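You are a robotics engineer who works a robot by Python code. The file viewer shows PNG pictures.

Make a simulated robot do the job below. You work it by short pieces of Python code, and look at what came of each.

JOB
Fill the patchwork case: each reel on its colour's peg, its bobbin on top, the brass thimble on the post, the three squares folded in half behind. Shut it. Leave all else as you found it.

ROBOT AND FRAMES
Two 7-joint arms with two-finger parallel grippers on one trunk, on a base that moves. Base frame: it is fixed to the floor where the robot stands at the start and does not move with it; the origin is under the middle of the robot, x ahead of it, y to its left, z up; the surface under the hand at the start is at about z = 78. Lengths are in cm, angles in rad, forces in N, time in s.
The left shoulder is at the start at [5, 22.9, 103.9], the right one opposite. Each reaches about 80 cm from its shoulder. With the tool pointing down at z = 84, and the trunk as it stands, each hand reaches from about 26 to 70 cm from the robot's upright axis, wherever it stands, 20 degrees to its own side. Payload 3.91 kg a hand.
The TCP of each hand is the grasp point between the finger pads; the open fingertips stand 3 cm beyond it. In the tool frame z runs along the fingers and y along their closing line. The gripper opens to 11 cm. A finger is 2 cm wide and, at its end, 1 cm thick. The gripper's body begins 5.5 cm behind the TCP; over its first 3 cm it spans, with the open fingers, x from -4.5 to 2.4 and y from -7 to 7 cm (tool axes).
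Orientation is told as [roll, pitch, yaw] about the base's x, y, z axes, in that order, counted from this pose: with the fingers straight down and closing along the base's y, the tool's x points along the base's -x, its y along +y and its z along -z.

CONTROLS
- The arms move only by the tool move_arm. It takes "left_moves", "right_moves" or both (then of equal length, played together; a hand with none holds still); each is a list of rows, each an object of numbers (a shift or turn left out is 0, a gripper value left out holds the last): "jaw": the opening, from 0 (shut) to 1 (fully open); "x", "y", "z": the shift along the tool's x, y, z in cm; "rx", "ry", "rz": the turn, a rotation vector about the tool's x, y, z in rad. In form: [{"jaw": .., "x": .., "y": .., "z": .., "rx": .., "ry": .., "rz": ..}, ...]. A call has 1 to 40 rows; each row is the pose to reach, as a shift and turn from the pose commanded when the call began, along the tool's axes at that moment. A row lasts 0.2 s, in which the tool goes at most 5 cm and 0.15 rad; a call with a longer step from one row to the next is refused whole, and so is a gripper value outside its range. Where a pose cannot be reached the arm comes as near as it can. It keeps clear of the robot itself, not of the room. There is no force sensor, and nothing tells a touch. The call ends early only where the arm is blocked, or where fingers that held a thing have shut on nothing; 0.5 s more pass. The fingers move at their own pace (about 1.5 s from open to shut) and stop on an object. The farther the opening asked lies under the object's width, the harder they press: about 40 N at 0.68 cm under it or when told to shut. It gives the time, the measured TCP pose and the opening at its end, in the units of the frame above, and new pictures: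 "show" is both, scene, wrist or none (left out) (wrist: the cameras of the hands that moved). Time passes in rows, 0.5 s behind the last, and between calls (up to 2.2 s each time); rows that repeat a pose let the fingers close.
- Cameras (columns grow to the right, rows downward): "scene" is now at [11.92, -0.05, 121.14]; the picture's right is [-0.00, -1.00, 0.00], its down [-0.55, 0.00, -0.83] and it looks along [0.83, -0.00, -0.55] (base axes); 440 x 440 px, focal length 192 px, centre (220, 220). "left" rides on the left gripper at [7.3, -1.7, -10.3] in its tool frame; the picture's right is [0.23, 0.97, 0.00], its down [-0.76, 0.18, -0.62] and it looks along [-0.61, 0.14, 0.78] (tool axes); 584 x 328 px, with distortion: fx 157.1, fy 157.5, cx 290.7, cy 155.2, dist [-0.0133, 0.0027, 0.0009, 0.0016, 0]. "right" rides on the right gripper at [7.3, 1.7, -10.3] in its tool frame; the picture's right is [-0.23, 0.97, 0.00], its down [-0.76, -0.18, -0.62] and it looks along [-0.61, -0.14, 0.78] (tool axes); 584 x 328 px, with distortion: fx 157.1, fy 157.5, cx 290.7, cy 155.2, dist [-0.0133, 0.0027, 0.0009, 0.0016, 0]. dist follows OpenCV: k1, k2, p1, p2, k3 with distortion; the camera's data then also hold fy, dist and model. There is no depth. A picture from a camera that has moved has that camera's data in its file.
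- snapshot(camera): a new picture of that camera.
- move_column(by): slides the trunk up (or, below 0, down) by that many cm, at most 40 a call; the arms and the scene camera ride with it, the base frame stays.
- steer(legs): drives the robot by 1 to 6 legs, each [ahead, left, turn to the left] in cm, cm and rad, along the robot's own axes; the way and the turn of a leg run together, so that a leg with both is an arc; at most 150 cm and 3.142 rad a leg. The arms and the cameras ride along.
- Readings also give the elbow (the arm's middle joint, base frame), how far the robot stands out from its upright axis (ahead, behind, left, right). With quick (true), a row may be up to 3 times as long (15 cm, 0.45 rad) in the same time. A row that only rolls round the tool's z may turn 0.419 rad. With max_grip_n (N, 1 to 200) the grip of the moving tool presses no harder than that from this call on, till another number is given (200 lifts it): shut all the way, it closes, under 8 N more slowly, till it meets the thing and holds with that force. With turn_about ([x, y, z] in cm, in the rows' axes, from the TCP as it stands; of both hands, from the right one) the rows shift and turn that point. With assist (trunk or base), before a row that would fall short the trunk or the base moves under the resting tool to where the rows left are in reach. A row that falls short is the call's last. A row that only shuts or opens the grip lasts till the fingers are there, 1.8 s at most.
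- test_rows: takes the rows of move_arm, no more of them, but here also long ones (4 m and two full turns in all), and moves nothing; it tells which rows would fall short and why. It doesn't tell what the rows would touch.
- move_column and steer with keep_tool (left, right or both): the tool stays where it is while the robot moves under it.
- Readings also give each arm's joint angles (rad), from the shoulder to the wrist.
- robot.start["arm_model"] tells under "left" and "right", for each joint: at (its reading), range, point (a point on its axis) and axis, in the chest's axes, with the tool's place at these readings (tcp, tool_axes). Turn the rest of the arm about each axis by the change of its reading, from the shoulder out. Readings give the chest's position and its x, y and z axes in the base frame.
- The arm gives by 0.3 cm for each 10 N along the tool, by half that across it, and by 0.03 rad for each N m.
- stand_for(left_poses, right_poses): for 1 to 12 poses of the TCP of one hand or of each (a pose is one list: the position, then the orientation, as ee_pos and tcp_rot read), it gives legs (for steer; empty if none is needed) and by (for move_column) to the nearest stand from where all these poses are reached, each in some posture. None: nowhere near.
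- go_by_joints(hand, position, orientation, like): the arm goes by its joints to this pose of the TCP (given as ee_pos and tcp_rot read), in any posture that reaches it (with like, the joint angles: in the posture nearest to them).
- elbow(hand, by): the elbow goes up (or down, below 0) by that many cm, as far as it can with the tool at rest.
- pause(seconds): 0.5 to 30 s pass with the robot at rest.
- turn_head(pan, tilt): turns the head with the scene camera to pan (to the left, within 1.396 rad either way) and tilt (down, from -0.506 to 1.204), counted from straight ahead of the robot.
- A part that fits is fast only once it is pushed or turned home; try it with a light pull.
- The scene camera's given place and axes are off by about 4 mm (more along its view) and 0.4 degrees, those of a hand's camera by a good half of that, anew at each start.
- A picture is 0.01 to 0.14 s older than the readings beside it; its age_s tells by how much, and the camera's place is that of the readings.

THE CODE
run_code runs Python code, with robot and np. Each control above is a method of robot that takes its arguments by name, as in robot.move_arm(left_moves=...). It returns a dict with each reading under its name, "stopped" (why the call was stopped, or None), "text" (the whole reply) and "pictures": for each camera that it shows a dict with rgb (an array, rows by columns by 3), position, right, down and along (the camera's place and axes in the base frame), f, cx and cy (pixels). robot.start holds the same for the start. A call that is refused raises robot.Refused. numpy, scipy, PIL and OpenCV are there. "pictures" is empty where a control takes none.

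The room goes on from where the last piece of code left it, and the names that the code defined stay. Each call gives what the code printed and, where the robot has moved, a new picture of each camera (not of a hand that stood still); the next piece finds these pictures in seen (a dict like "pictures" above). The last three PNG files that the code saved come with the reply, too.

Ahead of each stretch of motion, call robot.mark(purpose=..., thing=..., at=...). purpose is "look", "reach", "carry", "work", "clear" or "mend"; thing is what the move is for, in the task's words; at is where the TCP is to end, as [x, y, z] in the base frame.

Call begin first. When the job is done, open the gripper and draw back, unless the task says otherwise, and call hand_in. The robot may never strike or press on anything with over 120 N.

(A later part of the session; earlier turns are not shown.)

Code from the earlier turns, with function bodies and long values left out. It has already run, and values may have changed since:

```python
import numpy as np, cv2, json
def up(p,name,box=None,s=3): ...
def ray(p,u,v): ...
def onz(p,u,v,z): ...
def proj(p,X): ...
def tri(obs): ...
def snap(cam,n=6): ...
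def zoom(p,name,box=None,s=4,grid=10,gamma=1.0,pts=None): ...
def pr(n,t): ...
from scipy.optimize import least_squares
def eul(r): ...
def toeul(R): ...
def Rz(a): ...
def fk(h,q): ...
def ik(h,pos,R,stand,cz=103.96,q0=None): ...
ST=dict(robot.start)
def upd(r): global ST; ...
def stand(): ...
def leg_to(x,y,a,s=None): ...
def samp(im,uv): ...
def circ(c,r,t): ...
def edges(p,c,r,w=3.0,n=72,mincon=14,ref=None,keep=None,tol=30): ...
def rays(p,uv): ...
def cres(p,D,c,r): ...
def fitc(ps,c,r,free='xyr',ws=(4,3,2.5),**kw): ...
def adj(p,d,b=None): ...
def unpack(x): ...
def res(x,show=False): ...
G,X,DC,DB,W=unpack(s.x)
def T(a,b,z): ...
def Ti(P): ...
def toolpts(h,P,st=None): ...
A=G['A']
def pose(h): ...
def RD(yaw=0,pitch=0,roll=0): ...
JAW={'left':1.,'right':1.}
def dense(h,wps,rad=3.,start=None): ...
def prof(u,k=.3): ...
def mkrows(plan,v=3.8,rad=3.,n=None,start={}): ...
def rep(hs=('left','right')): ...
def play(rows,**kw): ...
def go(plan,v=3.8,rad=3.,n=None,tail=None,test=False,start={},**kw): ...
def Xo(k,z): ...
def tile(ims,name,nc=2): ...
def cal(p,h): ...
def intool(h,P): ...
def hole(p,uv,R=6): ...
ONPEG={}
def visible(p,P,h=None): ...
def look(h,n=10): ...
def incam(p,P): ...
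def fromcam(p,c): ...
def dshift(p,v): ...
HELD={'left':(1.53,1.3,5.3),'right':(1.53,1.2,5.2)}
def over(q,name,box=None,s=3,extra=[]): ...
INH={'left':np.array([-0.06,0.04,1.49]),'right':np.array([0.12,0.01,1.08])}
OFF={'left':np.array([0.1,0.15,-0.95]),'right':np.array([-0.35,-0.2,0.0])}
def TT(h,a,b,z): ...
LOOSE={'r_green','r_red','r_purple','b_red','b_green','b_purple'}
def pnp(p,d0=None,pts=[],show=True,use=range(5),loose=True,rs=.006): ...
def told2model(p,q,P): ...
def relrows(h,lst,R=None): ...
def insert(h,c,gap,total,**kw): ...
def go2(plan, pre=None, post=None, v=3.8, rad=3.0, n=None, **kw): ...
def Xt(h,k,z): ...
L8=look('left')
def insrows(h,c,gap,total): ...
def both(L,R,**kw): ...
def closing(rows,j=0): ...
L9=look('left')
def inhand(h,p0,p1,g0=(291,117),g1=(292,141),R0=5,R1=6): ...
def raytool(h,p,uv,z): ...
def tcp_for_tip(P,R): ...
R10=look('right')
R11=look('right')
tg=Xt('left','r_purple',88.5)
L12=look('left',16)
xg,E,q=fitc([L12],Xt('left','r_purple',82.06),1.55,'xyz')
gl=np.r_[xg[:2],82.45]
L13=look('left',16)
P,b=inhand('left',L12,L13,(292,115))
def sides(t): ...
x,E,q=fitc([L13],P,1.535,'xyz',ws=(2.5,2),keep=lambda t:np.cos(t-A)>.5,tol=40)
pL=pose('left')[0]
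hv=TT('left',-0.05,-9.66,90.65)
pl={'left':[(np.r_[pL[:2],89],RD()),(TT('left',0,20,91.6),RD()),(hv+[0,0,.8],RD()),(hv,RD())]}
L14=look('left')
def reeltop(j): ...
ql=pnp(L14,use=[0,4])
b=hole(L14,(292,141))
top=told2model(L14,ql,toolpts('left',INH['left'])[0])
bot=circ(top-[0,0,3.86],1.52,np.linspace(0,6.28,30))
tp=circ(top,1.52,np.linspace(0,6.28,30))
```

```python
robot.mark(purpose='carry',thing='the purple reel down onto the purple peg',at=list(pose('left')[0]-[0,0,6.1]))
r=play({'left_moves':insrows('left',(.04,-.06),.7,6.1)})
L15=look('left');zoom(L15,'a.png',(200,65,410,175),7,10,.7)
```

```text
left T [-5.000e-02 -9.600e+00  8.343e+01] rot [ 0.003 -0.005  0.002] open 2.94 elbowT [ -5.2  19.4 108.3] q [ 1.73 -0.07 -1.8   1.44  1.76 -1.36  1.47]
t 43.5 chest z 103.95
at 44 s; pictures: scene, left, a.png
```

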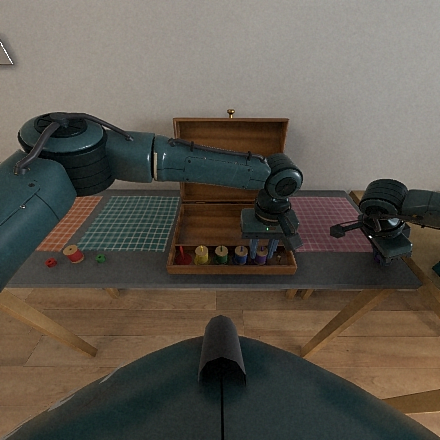

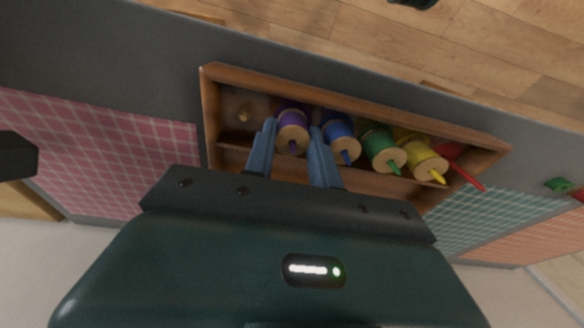

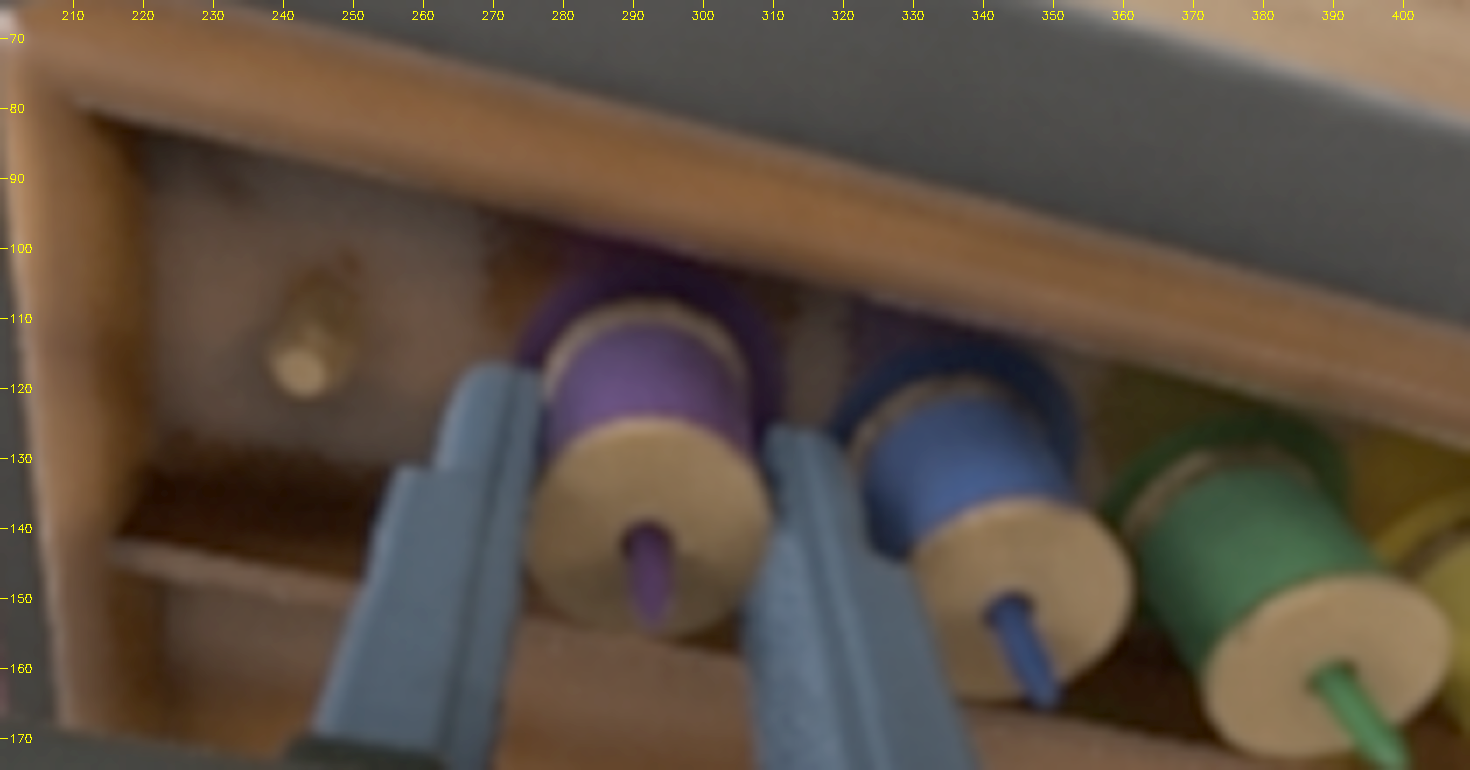

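```python
HELD['left']=None;ONPEG[4]=82.95
pL=pose('left')[0];tg=Xt('left','r_red',88.5)+Rz(A)@[0,.1,0]
robot.mark(purpose='reach',thing='the red reel',at=list(tg))
r=go2({'left':[(pL+[0,0,5.9],RD()),(TT('left',0,15,90.2),RD()),(tg,RD(),4.3/11)]},pre={'left':3.55/11},rad=2.5,v=4.6)
L16=look('left')
xg,E,q=fitc([L16],Xt('left','r_red',82.06),1.535,'xyz');print(Ti(xg[:3]),q)
b=hole(L16,proj(L16,xg[:3]),5);print(Ti(onz(L16,*b,81.2)))
zoom(L16,'a.png',(200,65,410,175),6,10,.7,E[0])
```

```text
left T [ 1.01 37.51 87.64] rot [-0.003  0.004 -0.006] open 4.13 elbowT [-25.1  52.4 106.9] q [ 1.89  1.27 -1.86  1.87  1.67 -1.56  0.58]
t 47.8 chest z 104.03
[ 0.79957781 37.54226074 81.15693311] (72, 0.2)
[ 0.82473932 37.55276903 81.2       ]
at 48 s; pictures: scene, left, a.png
```

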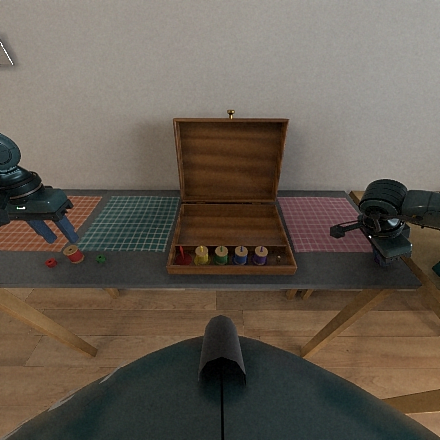

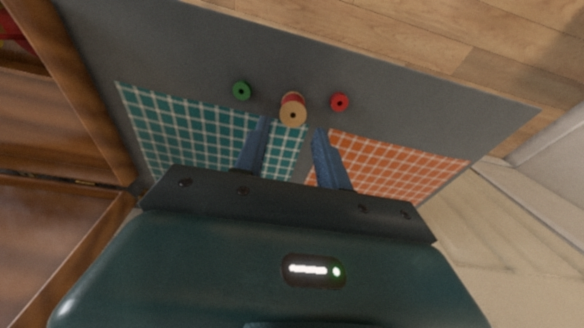

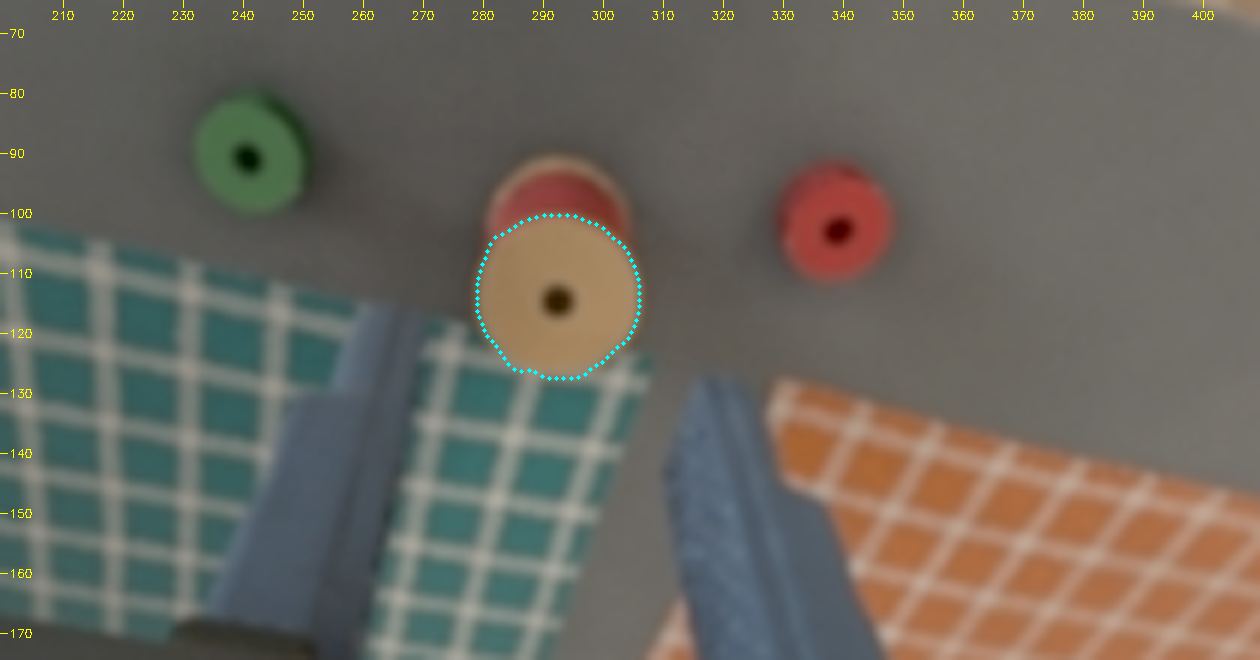

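```python
gl=np.r_[xg[:2],82.9]
robot.mark(purpose='reach',thing='the red reel',at=list(gl))
r=play({'left_moves':closing(mkrows({'left':[(gl+[0,0,2.8],RD(),4.1/11),(gl,RD(),4.1/11)]},n=5)['left_moves'])})
HELD['left']=(1.53,1.7,5.6)
L17=look('left')
P,b=inhand('left',L16,L17,(292,115),(292,139));zin=pose('left')[0][2]-81.2;print(zin)
assert ST['left_opening']>2.5
LOOSE.discard('r_red')
pL=pose('left')[0];hv=TT('left',-0.04,9.53,91.0)
robot.mark(purpose='carry',thing='the red reel to the red peg',at=list(hv))
r=go2({'left':[(np.r_[pL[:2],89],RD()),(TT('left',0,16,91.6),RD()),(hv,RD())]},rad=4,v=4.4)
L18=look('left')
ql=pnp(L18,use=[0]);b=hole(L18,(292,139));INH['left']=raytool('left',L18,b,zin)
top=told2model(L18,ql,toolpts('left',INH['left'])[0]);print('reel top',Ti(top).round(3),b)
bot=circ(top-[0,0,3.86],1.52,np.linspace(0,6.28,30));tp=circ(top,1.52,np.linspace(0,6.28,30))
over(ql,'a.png',(110,40,340,175),6,list(bot)+list(tp)+[X['thim']])
```

```text
left T [ 0.85 37.55 82.93] rot [0.005 0.004 0.001] open 2.94 elbowT [-24.9  52.4 105.7] q [ 1.78  1.27 -1.89  1.88  1.59 -1.45  0.6 ]
t 50.3 chest z 104.03
left [292.5 114.8] [292.1 139. ] T [ 0.75 37.54 81.38] [0.01, 0.01] in tool [ 0.1  -0.01  1.55]
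1.730000000000004
left T [ 0.11  9.67 90.18] rot [-0.003 -0.005  0.001] open 2.91 elbowT [ -9.6  38.1 112.1] q [ 1.89  0.56 -1.77  1.91  1.81 -1.45  1.31]
t 53.1 chest z 103.99
code18:9: RuntimeWarning: invalid value encountered in divide
  c=np.array([(w*xx[m]).sum(),(w*yy[m]).sum()])/w.sum()
pnp [(0, 39)] pts [] med 0.21 OFF [-0.49  0.11  1.28] rot [-0.0004 -0.0008 -0.0006] bias [0.12 0.   0.   0.   0.  ]
reel top [ 0.623  9.591 87.174] [292.05758712 139.06701516]
at 53 s; pictures: scene, left, a.png
```

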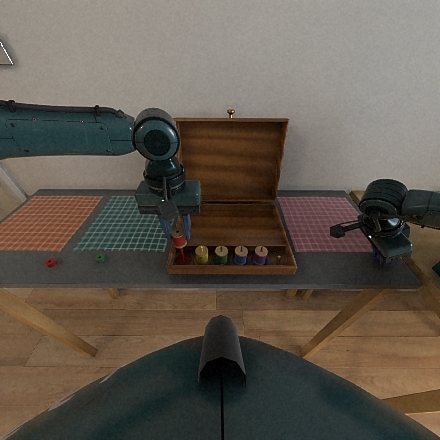

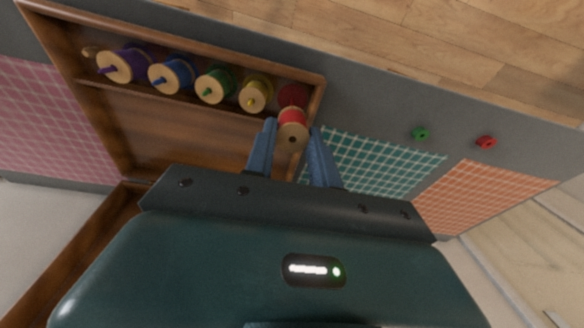

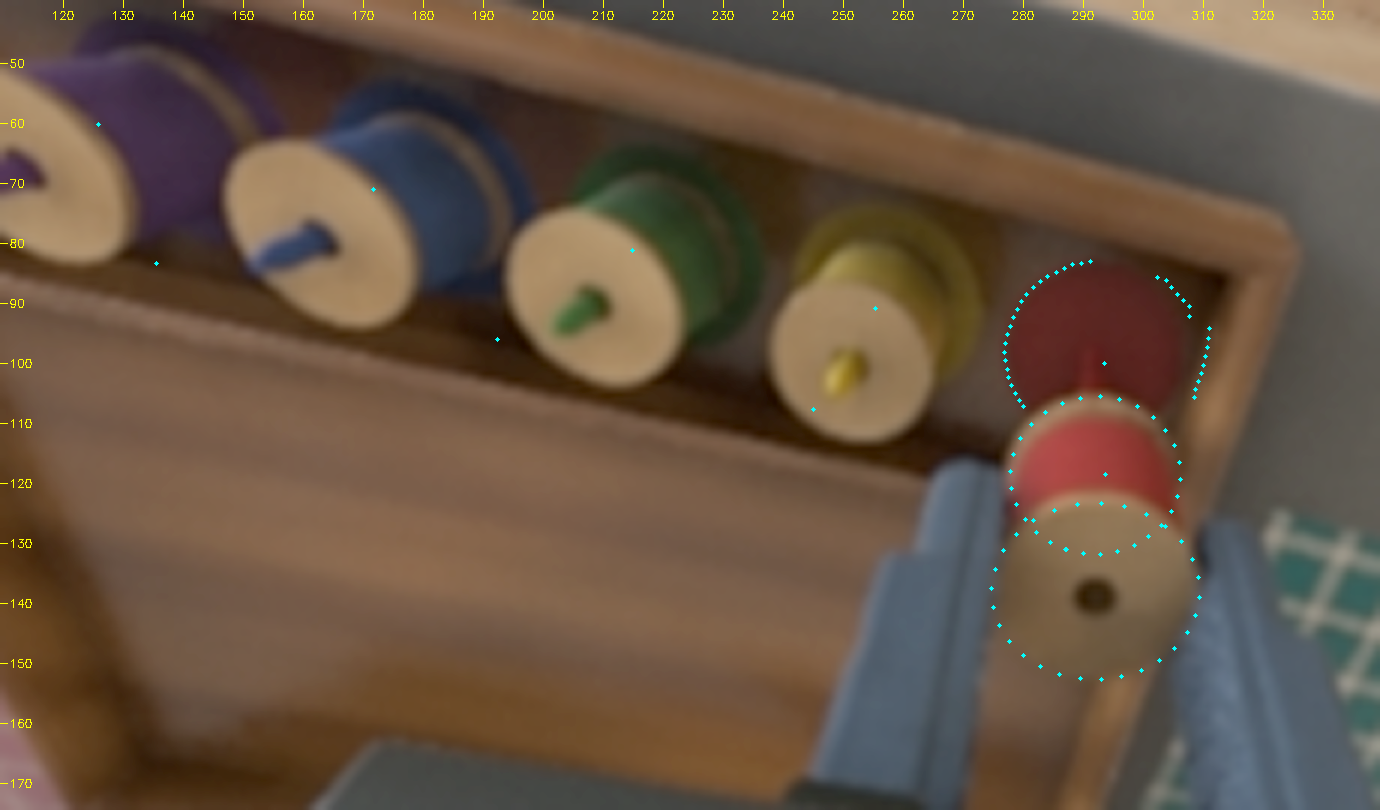

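```python
def pnp2(p,discs=[],reels=[],pts=[],off=None,ws=(3.5,3,2.5),rs=.006,show=True,hide=None):
    h=p['hand'];F=[(X['disc%d'%j],G['rd'],'d',j) for j in discs]+[(T(0,(2-j)*G['s'],82.93),1.52,'r',j) for j in reels]
    d=np.r_[dshift(p,-(OFF[h] if off is None else np.array(off))),np.zeros(len(F))]
    for w in ws:
        q=adj(p,d[:6]);E=[];oc=Ti(q['position'])
        for i,(c,r,kind,j) in enumerate(F):
            if kind=='d': keep=lambda t:visible(q,circ(c,r,np.array([t]))[0],h)
            else:
                def keep(t):
                    P=circ(c,r,np.array([t]))[0];n=P-c;v=q['position']-P
                    return n[:2]@v[:2]<0.35*r*np.linalg.norm(v[:2]) and visible(q,P+[0,0,.45],h) or False
            rr=circ(c,r-.3,np.linspace(0,6.28,40));vv=[z for z in rr if visible(q,z+[0,0,.45*(kind=='r')],h)]
            if len(vv)<3: continue
            ref=np.median(samp(q['rgb'].astype(float),proj(q,np.array(vv))),0)
            e=edges(q,c,r,w,ref=ref,keep=keep)
            if len(e)>10: E.append((i,e))
        def f(v):
            q=adj(p,v[:6])
            r=[(cres(q,rays(q,e),F[i][0],F[i][1])-v[6+i])*(2 if F[i][2]=='d' else 1.2) for i,e in E]+[np.tile((proj(q,P)-uv),4)*1.2 for P,uv in pts]
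            return np.concatenate(r+[np.tile((v-np.r_[d0,[.2]*len(F)])/np.r_[[1.5]*3,[rs]*3,[.3]*len(F)],4)/2])
        d0=np.r_[dshift(p,-(OFF[h] if off is None else np.array(off)))[:3],0,0,0]
        s=least_squares(f,d,loss='cauchy',f_scale=1.0,x_scale=np.r_[[.1]*3,[.005]*3,[.3]*len(F)]);d=s.x
    q=adj(p,d[:6]);q['d']=d[:6];q['E']=E
    if show: print('pnp',[(F[i][2]+str(F[i][3]),len(e)) for i,e in E],'pts',[(proj(q,P)-uv).round(1).tolist() for P,uv in pts],'OFF',(-Ti(q['position'])+Ti(p['position'])).round(2),'rot',d[3:6].round(4),'bias',d[6:].round(2))
    return q
ql=pnp2(L18,[0],[1,2,3,4],[(X['b_green'],hole(L18,(422,134),3.5)),(X['b_red'],hole(L18,(489,143),3.5))],ws=(2.5,2.5,2))
top=told2model(L18,ql,toolpts('left',INH['left'])[0]);print('reel top',Ti(top).round(3),b)
bot=circ(top-[0,0,3.86],1.52,np.linspace(0,6.28,30));tp=circ(top,1.52,np.linspace(0,6.28,30))
over(ql,'a.png',(110,40,340,175),6,list(bot)+list(tp)+[X['thim']])
```

```text
pnp [('d0', 37), ('r1', 37), ('r2', 46), ('r3', 36), ('r4', 36)] pts [[0.1, -0.1], [-0.0, 0.2]] OFF [ 0.05  0.05 -0.9 ] rot [ 0.0036  0.0019 -0.0059] bias [0.14 0.19 0.12 0.06 0.06]
reel top [3.2000e-02 9.6640e+00 8.9321e+01] [292.05758712 139.06701516]
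at 53 s; pictures: a.png
```

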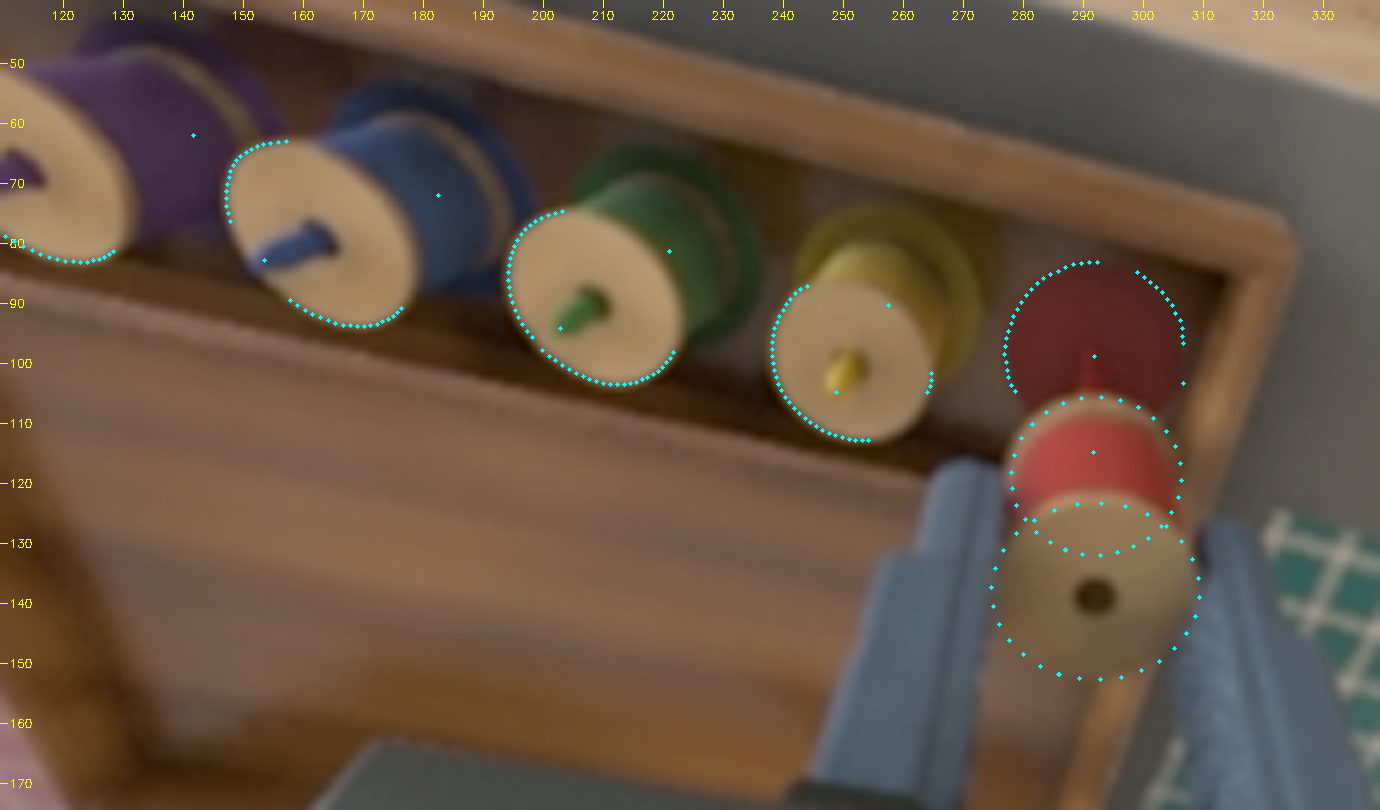

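```python
robot.mark(purpose='carry',thing='the red reel down onto the red peg',at=list(pose('left')[0]-[0,0,6.35]))
r=play({'left_moves':insrows('left',(0.0,-.04),.95,6.35)})
L19=look('left');zoom(L19,'a.png',(140,65,350,175),7,10,.7)
```

```text
left T [ 0.1   9.66 83.81] rot [-0.005 -0.005 -0.   ] open 2.91 elbowT [ -8.7  37.8 109.3] q [ 1.79  0.55 -1.86  1.92  1.68 -1.34  1.34]
t 55.3 chest z 103.97
at 55 s; pictures: scene, left, a.png
```

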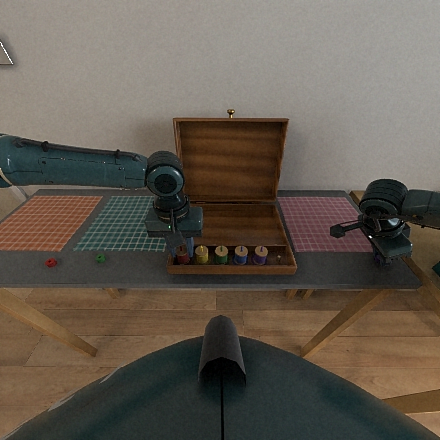

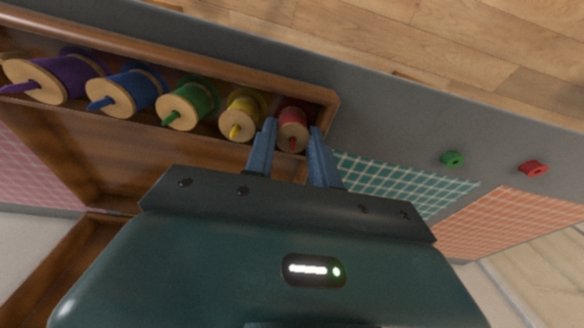

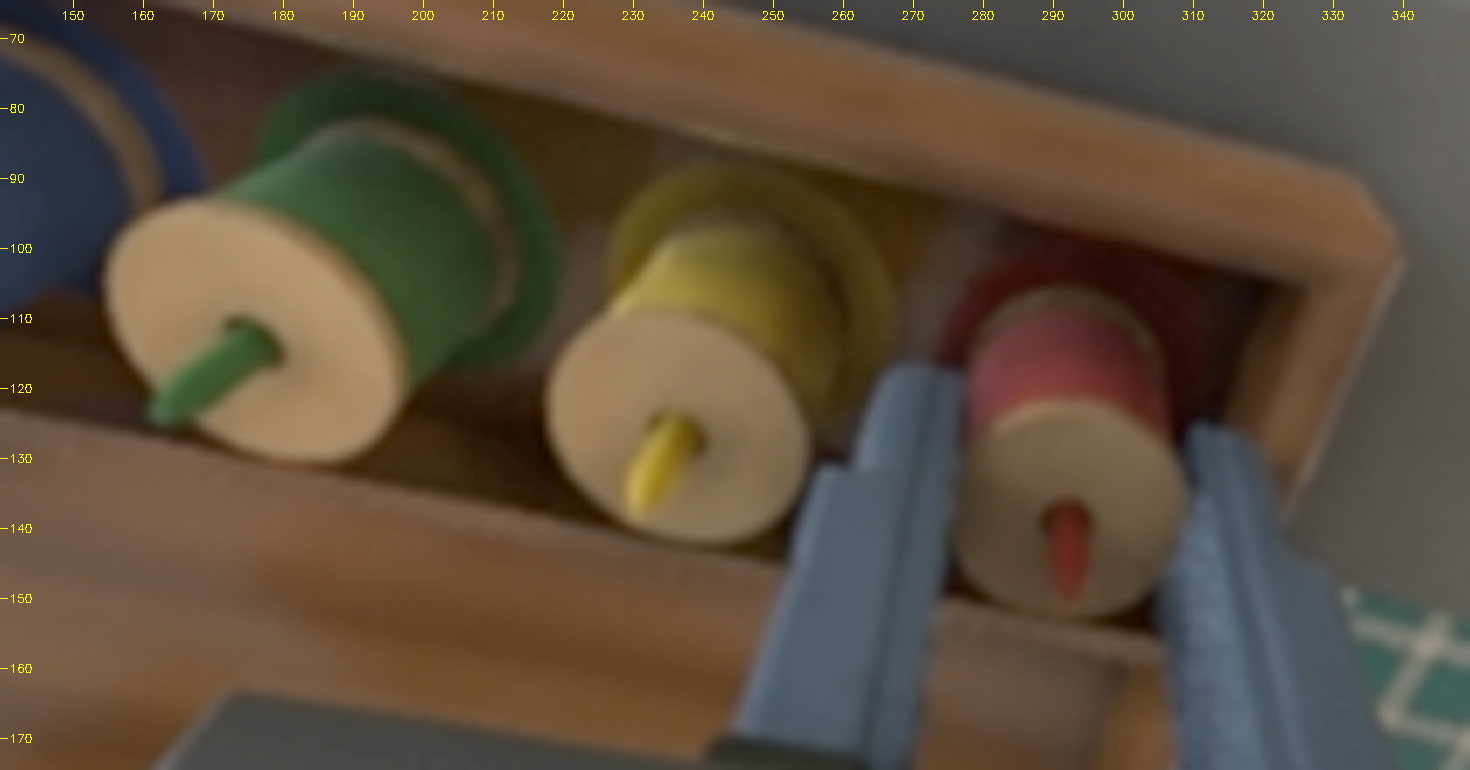

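```python
HELD['left']=None;ONPEG[0]=82.95;LOOSE.discard('b_purple')
pR,RRn=pose('right');pL=pose('left')[0]
RB2=Rz(np.pi/2)@RRn
hv=TT('right',0,-9.6,86.4)-RB2@INH['right']
pl={'left':[(pL+[0,0,4.5],RD()),(TT('left',0,12,91),RD(),3.4/11)],'right':[(pR+Rz(A)@[0,1,4],RRn),(hv+Rz(A)@[0,-10,2],Rz(np.pi/2*.72)@RRn),(hv,RB2)]}
go(pl,test=True)
q=ST['right_joint angles']
for w in pl['right']:
    q,e,pts=ik('right',w[0],w[1],stand(),q0=q);print(q.round(2),round(e,2),Ti(pts[3]).round(1),Ti(pts[5]).round(1))
robot.mark(purpose='carry',thing='the purple bobbin to the purple reel',at=list(hv))
r=go2(pl,pre={'left':3.5/11},rad=3,v=4.1)
L20=look('left',16);R20=look('right',16)
zoom(R20,'a.png',(220,60,440,175),6,10,.6);zoom(L20,'b.png',(0,10,220,125),6,10,.6)
```

```text
every row is in reach
[ 1.71  1.17 -1.8   2.   -1.92  1.84 -0.77] 0.0 [-21.7 -50.2 105.4] [-1.00e-01 -2.96e+01  1.02e+02]
[ 1.8   0.9  -1.7   2.37 -1.92  1.67 -1.25] 0.0 [-15.2 -45.4 108.5] [ -9.8 -15.9 106.9]
[ 1.74  0.66 -1.7   2.33 -2.01  1.51 -1.44] 0.0 [-10.2 -39.8 108.1] [-10.7  -9.9 104.9]
left T [ 0.13 12.1  90.16] rot [0.004 0.003 0.003] open 3.51 elbowT [-10.6  40.  111.7] q [ 1.89  0.63 -1.77  1.93  1.81 -1.48  1.27]
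right T [-1.16 -9.76 88.43] rot [ 0.005 -0.518 -0.008] open 2.0 elbowT [-10.1 -39.7 108.1] q [ 1.74  0.65 -1.7   2.32 -2.    1.51 -1.44]
t 59.7 chest z 103.94
at 60 s; pictures: scene, right, left, a.png, b.png
```

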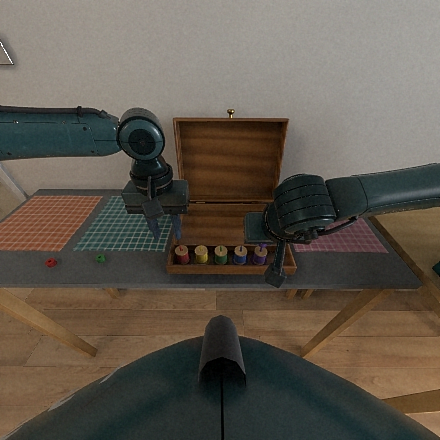

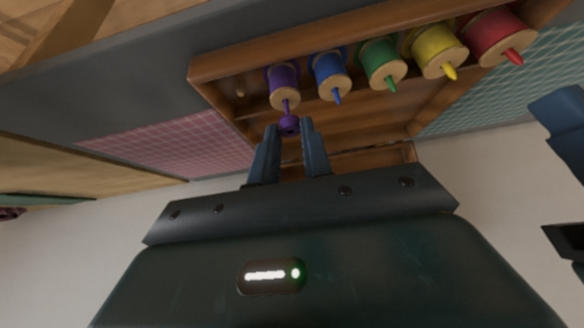

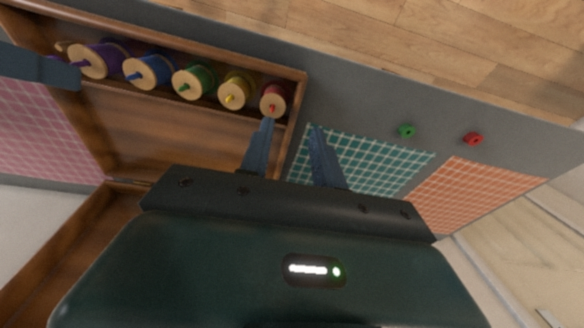

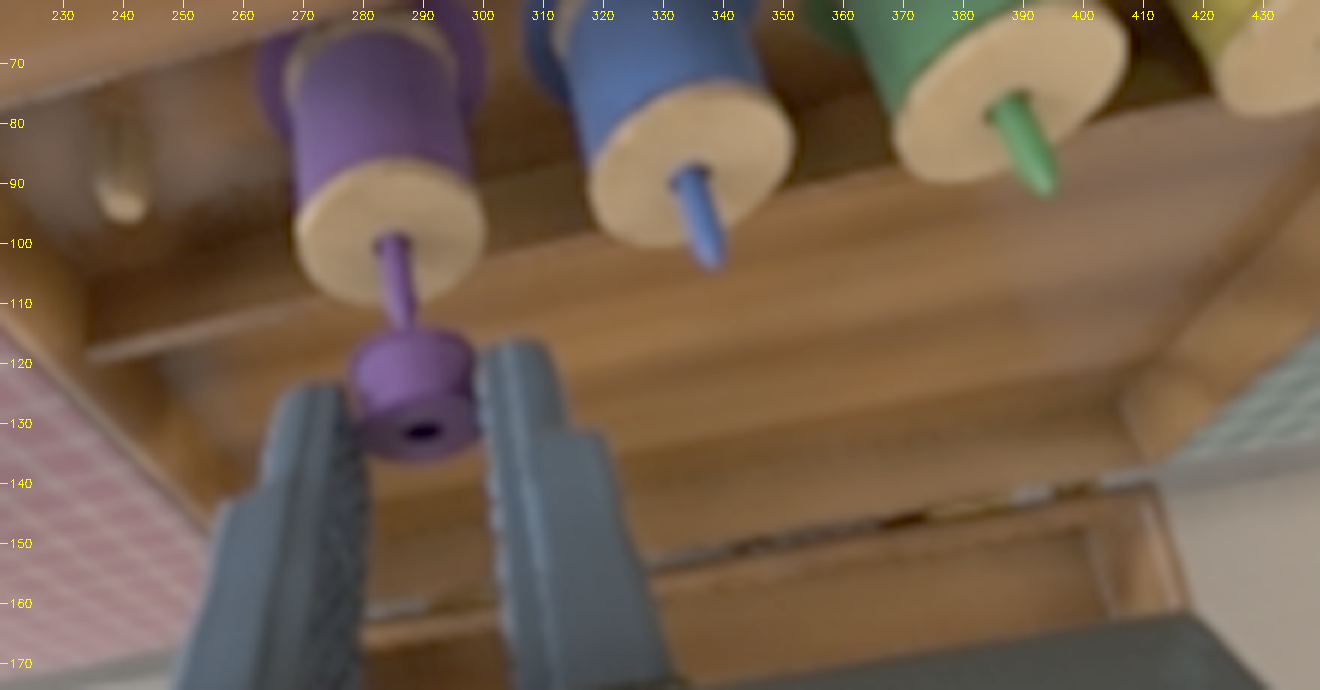

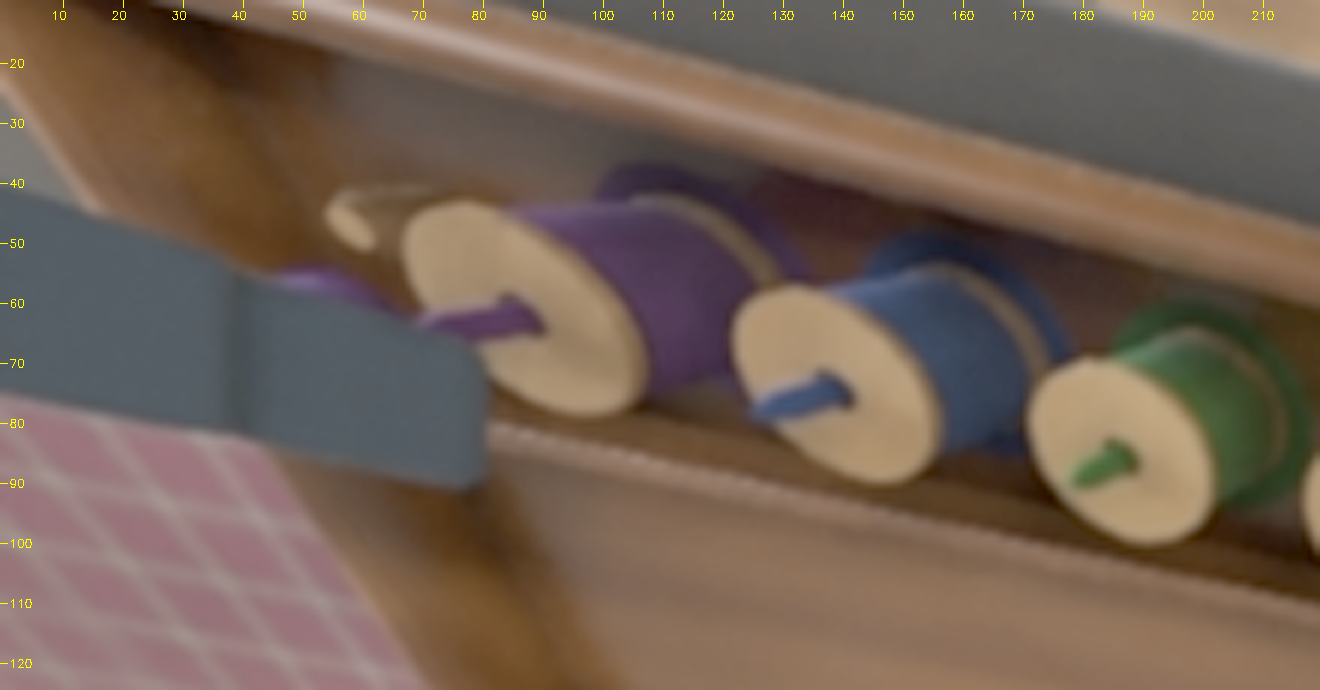

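```python
ql=pnp2(L20,[],[0,1,2,3,4],[(X['b_green'],hole(L20,(407,131),3.5)),(X['b_red'],hole(L20,(476,138),3.5))],ws=(3,2.5,2))
qr=pnp2(R20,[],[0,1,2,3,4],[],ws=(5,3.5,2.5,2),off=(-.2,-.15,-.1))
b=hole(R20,(290,131),4.5);print(b)
o,d=ray(qr,*b);rng=np.linalg.norm(toolpts('right',INH['right'])[0]-R20['position']);top=o+d*rng;print('bobbin top',Ti(top).round(3))
tt=np.linspace(0,6.28,30)
ex=list(circ(top,1.0,tt))+list(circ(top-[0,0,1.13],1.0,tt))
tile([over(qr,None,(250,75,410,145),9,ex),over(ql,None,(20,30,180,100),9,ex)],'a.png',1)
```

```text
pnp [('r0', 22), ('r1', 48), ('r2', 39), ('r3', 35), ('r4', 36)] pts [[0.3, -0.0], [-0.3, 0.3]] OFF [ 0.16  0.18 -0.94] rot [-0.0001  0.0006 -0.0073] bias [0.13 0.23 0.15 0.08 0.13]
pnp [('r0', 36), ('r1', 36), ('r2', 36), ('r3', 37), ('r4', 34)] pts [] OFF [-0.11  0.24 -0.25] rot [ 0.0016  0.0274 -0.0012] bias [0.02 0.13 0.09 0.17 0.1 ]
[289.94822286 131.52139408]
bobbin top [-9.0000e-03 -9.5560e+00  8.6506e+01]
at 60 s; pictures: a.png
```

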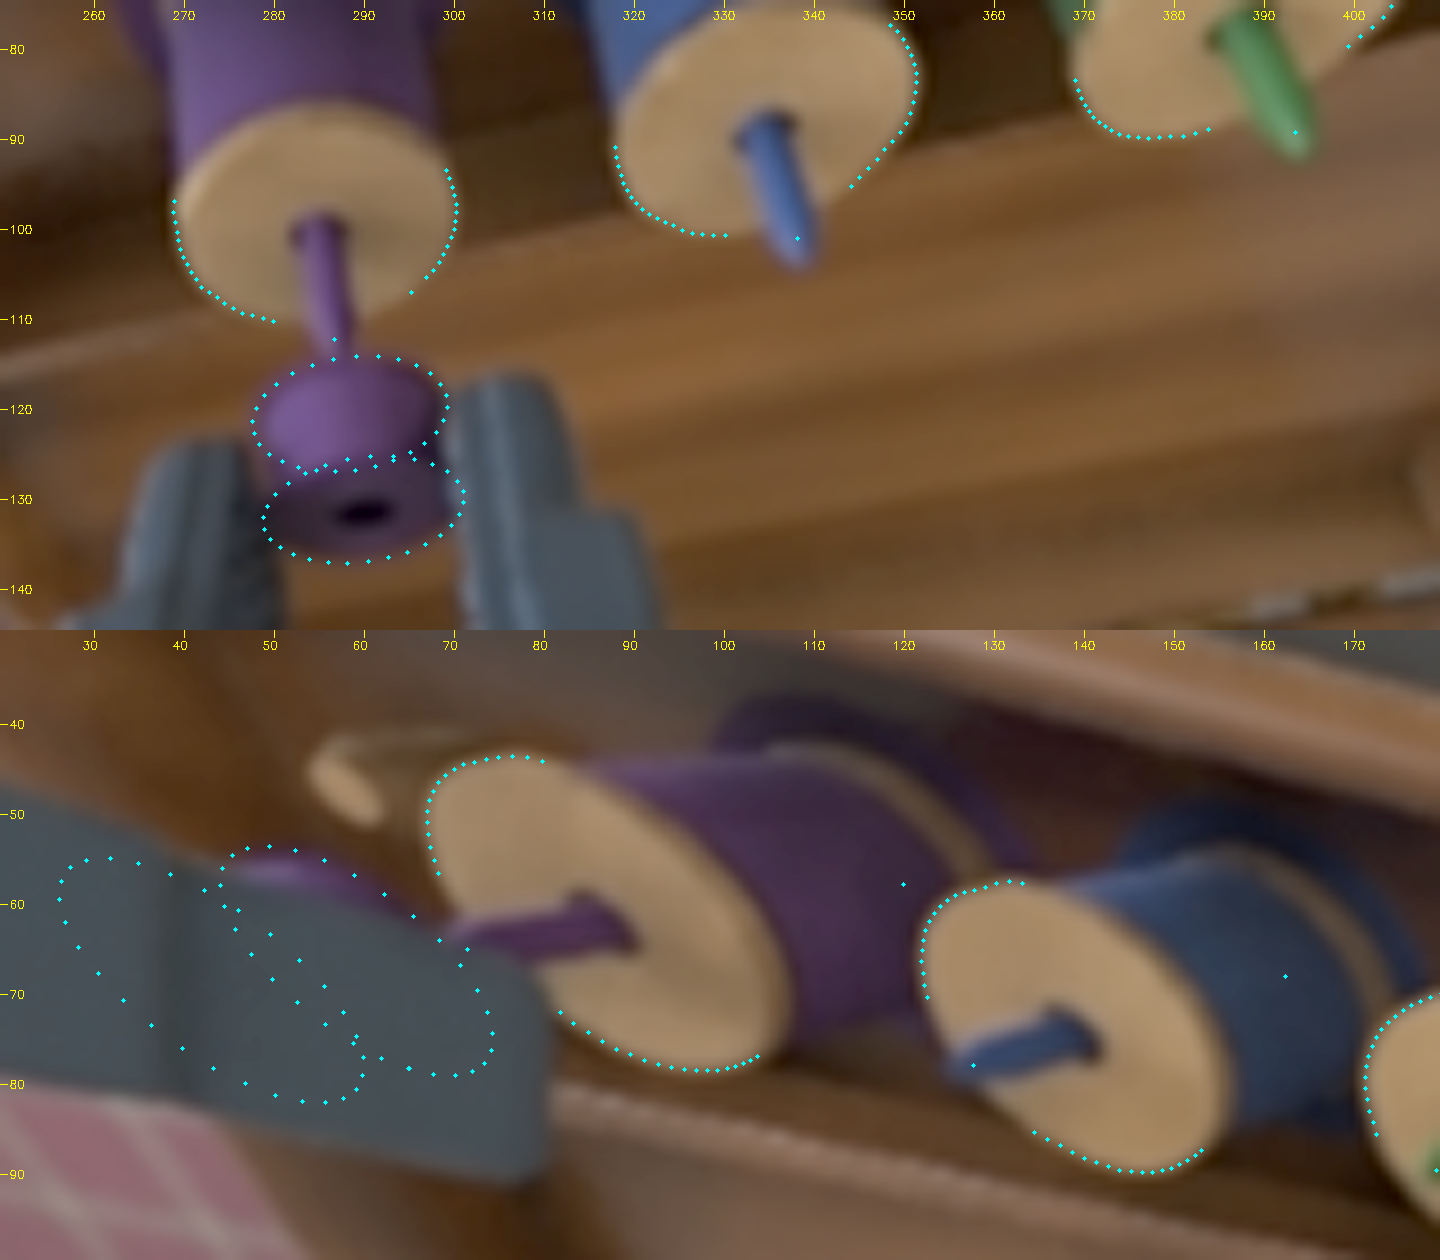

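```python
for k,vs in[('b_red',[L12,L13,L16,L17]),('b_green',[L8,L9,L16,L17])]:
    ob=[(p,*hole(p,proj(p,Xt('left',k,79.4)),4)) for p in vs];t=tri(ob);print(k,Ti(t[0]).round(2),t[1]);X['L'+k]=t[0]
tg=np.r_[X['Lb_red'][:2],85.0]
Lr=mkrows({'left':[(TT('left',0,22,90.5),RD()),(tg+[0,0,1.5],RD(),3.3/11),(tg,RD())]},v=4.2)['left_moves']
Rr=relrows('right',[(0,-.05,-z) for z in(.2,.5,.8,1.2,1.7,2.15,2.38)])
robot.mark(purpose='carry',thing='the purple bobbin down onto the purple reel, while the left hand goes to the red bobbin',at=list(pose('right')[0]-[0,0,2.38]))
r=both(Lr,Rr)
L21=look('left');R21=look('right')
b=hole(L21,proj(L21,X['Lb_red']),4.5);print(Ti(onz(L21,*b,X['Lb_red'][2])).round(2))
x,E,q=fitc([L21],X['Lb_red'],1.02,'xyz',ws=(2.5,2),mincon=8,tol=25);print(Ti(x[:3]).round(2),q)
tile([zoom(R21,None,(250,85,410,155),9,10,.6),zoom(L21,None,(220,85,380,155),9,10,.7,E[0])],'a.png',1)
```

```text
b_red [-0.93 43.06 78.5 ] [0.12, 0.11, 0.11, 0.11]
b_green [ 0.53 31.17 78.54] [0.07, 0.09, 0.08, 0.07]
left T [-0.96 43.12 84.91] rot [-0.002 -0.002 -0.001] open 3.22 elbowT [-29.1  53.7 105.1] q [ 1.82  1.42 -1.85  1.85  1.6  -1.53  0.43]
right T [-1.22 -9.85 86.09] rot [ 0.005 -0.522 -0.009] open 2.0 elbowT [ -9.9 -39.6 106.8] q [ 1.69  0.65 -1.75  2.32 -2.09  1.49 -1.41]
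t 62.4 chest z 104.04
[-0.87 43.   78.5 ]
[-1.03 42.97 78.8 ] (72, 0.03)
at 62 s; pictures: scene, right, left, a.png
```

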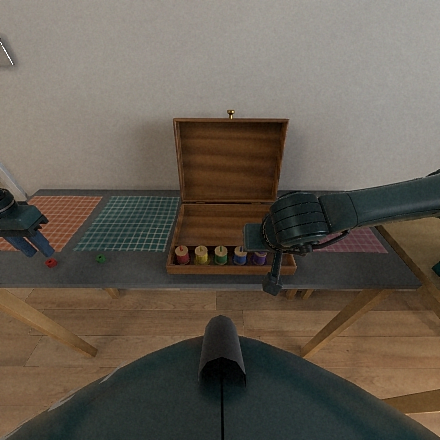

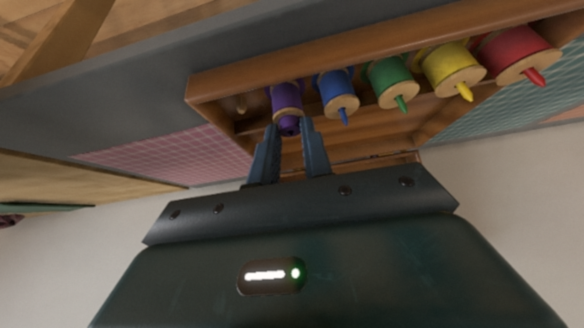

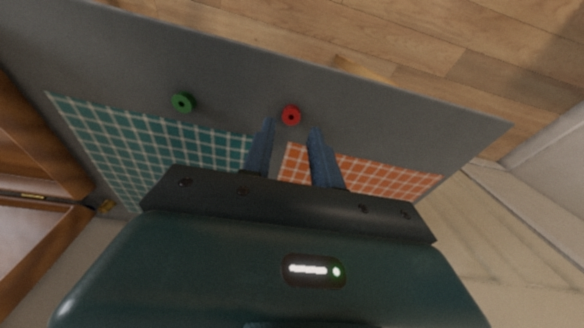

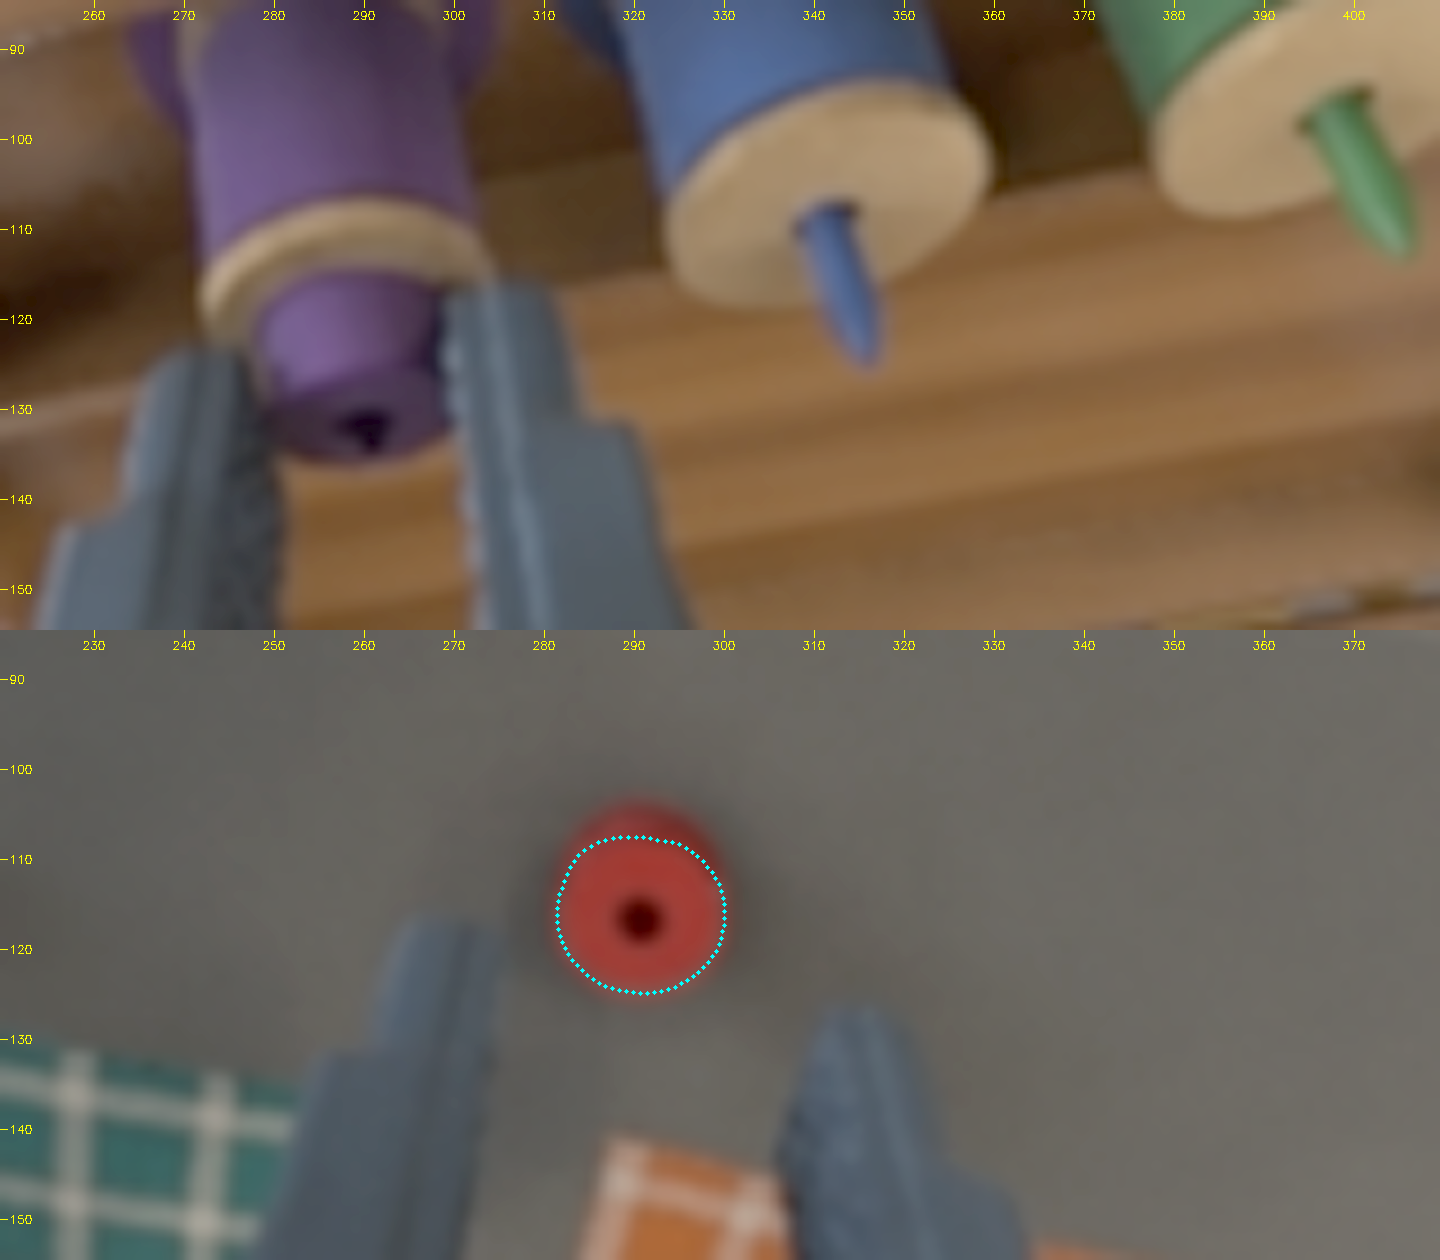

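```python
ONPEG[4]=82.95
gl=T(-.9,43.0,80.75);pR,RRn=pose('right')
JAW['right']=3.0/11
Rr=[dict(jaw=3.0/11)]+mkrows({'right':[(pR+[0,0,3],RRn),(TT('right',0,-17,92),RD())]},v=4)['right_moves']
Lr=[dict(jaw=3.2/11)]+closing(mkrows({'left':[(gl+[0,0,2],RD(),3.1/11),(gl,RD(),3.1/11)]},n=len(Rr)-2)['left_moves'])
robot.mark(purpose='reach',thing='the red bobbin, while the right hand draws back from the purple one',at=list(gl))
r=both(Lr,Rr)
L22=look('left')
P,b=inhand('left',L21,L22,(290.7,116.7),(292,135),4.5,5);zin=pose('left')[0][2]-78.55;print(zin)
assert ST['left_opening']>1.6
INH['left']=raytool('left',L22,b,zin);print(INH['left'])
HELD['left']=(1.0,zin,zin+1.15);LOOSE.discard('b_red');OFF['left']=np.array([.08,.1,-.88])
pL=pose('left')[0];hv=TT('left',0,9.6,86.55)-RD()@INH['left']
robot.mark(purpose='carry',thing='the red bobbin to the red reel',at=list(hv))
r=go2({'left':[(np.r_[pL[:2],85],RD()),(hv+Rz(A)@[0,8,1],RD()),(hv,RD())]},rad=4,v=4.4)
L23=look('left',16);R23=look('right',16)
def bobcheck(h,p,po,j,reels,reelso,rad=1.0,ht=1.13,g=(292,135),boxo=None,discs=[]):
    q=pnp2(p,discs,reels,ws=(3.5,2.5,2),rs=.003);b=hole(p,g,5);v=raytool(h,p,b,INH[h][2]);top=told2model(p,q,toolpts(h,v)[0])
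    print('hole',b.round(1),'top',Ti(top).round(3),'target e2',(2-j)*G['s'])
    tt=np.linspace(0,6.28,24);ex=list(circ(top,rad,tt))+list(circ(top-[0,0,ht],rad,tt))+[T(0,(2-j)*G['s'],84.65)]
    ims=[over(q,None,(215,80,375,160),9,ex)]
    if po is not None:
        qo=pnp2(po,[],reelso,ws=(3.5,2.5,2),rs=.004);c=proj(qo,top);c[0]=np.clip(c[0],80,504);ims.append(over(qo,None,(c[0]-80,c[1]-35,c[0]+80,c[1]+35),9,ex))
    tile(ims,'a.png',1);return Ti(top)
t=bobcheck('left',L23,R23,0,[0,1,2,3,4],[0,1,2,3])
```

```text
left T [-0.88 42.93 80.83] rot [ 0.003  0.    -0.   ] open 2.0 elbowT [-28.6  53.6 104.8] q [ 1.79  1.4  -1.95  1.84  1.56 -1.41  0.44]
right T [ -0.12 -17.26  91.8 ] rot [0.    0.007 0.003] open 2.99 elbowT [-13.7 -43.9 108.9] q [ 1.8   0.83 -1.62  1.99 -1.37  1.62 -1.98]
t 66.0 chest z 103.96
left [290.7 116.7] [292.5 136.1] T [-1.01 42.97 78.83] [0.0, 0.0] in tool [0.13 0.03 2.  ]
2.280000000000001
[-0.03489398  0.07262338  2.28      ]
left T [4.000e-02 9.640e+00 8.799e+01] rot [-0.003  0.     0.003] open 2.0 elbowT [ -9.2  38.  111. ] q [ 1.84  0.55 -1.79  1.92  1.77 -1.42  1.32]
t 69.1 chest z 104.02
pnp [('r1', 42), ('r2', 39), ('r3', 35), ('r4', 19)] pts [] OFF [ 0.1   0.22 -0.86] rot [ 0.0004  0.0011 -0.0078] bias [ 0.2   0.23  0.12  0.04 -0.03]
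hole [292.1 136. ] top [-3.7000e-02  9.4480e+00  8.6565e+01] target e2 9.608822326056517
pnp [('r0', 36), ('r1', 36), ('r2', 37), ('r3', 43)] pts [] OFF [-0.28  0.06 -0.58] rot [-0.0001  0.0016 -0.008 ] bias [0.1  0.21 0.16 0.14]
at 69 s; pictures: scene, right, left, a.png
```

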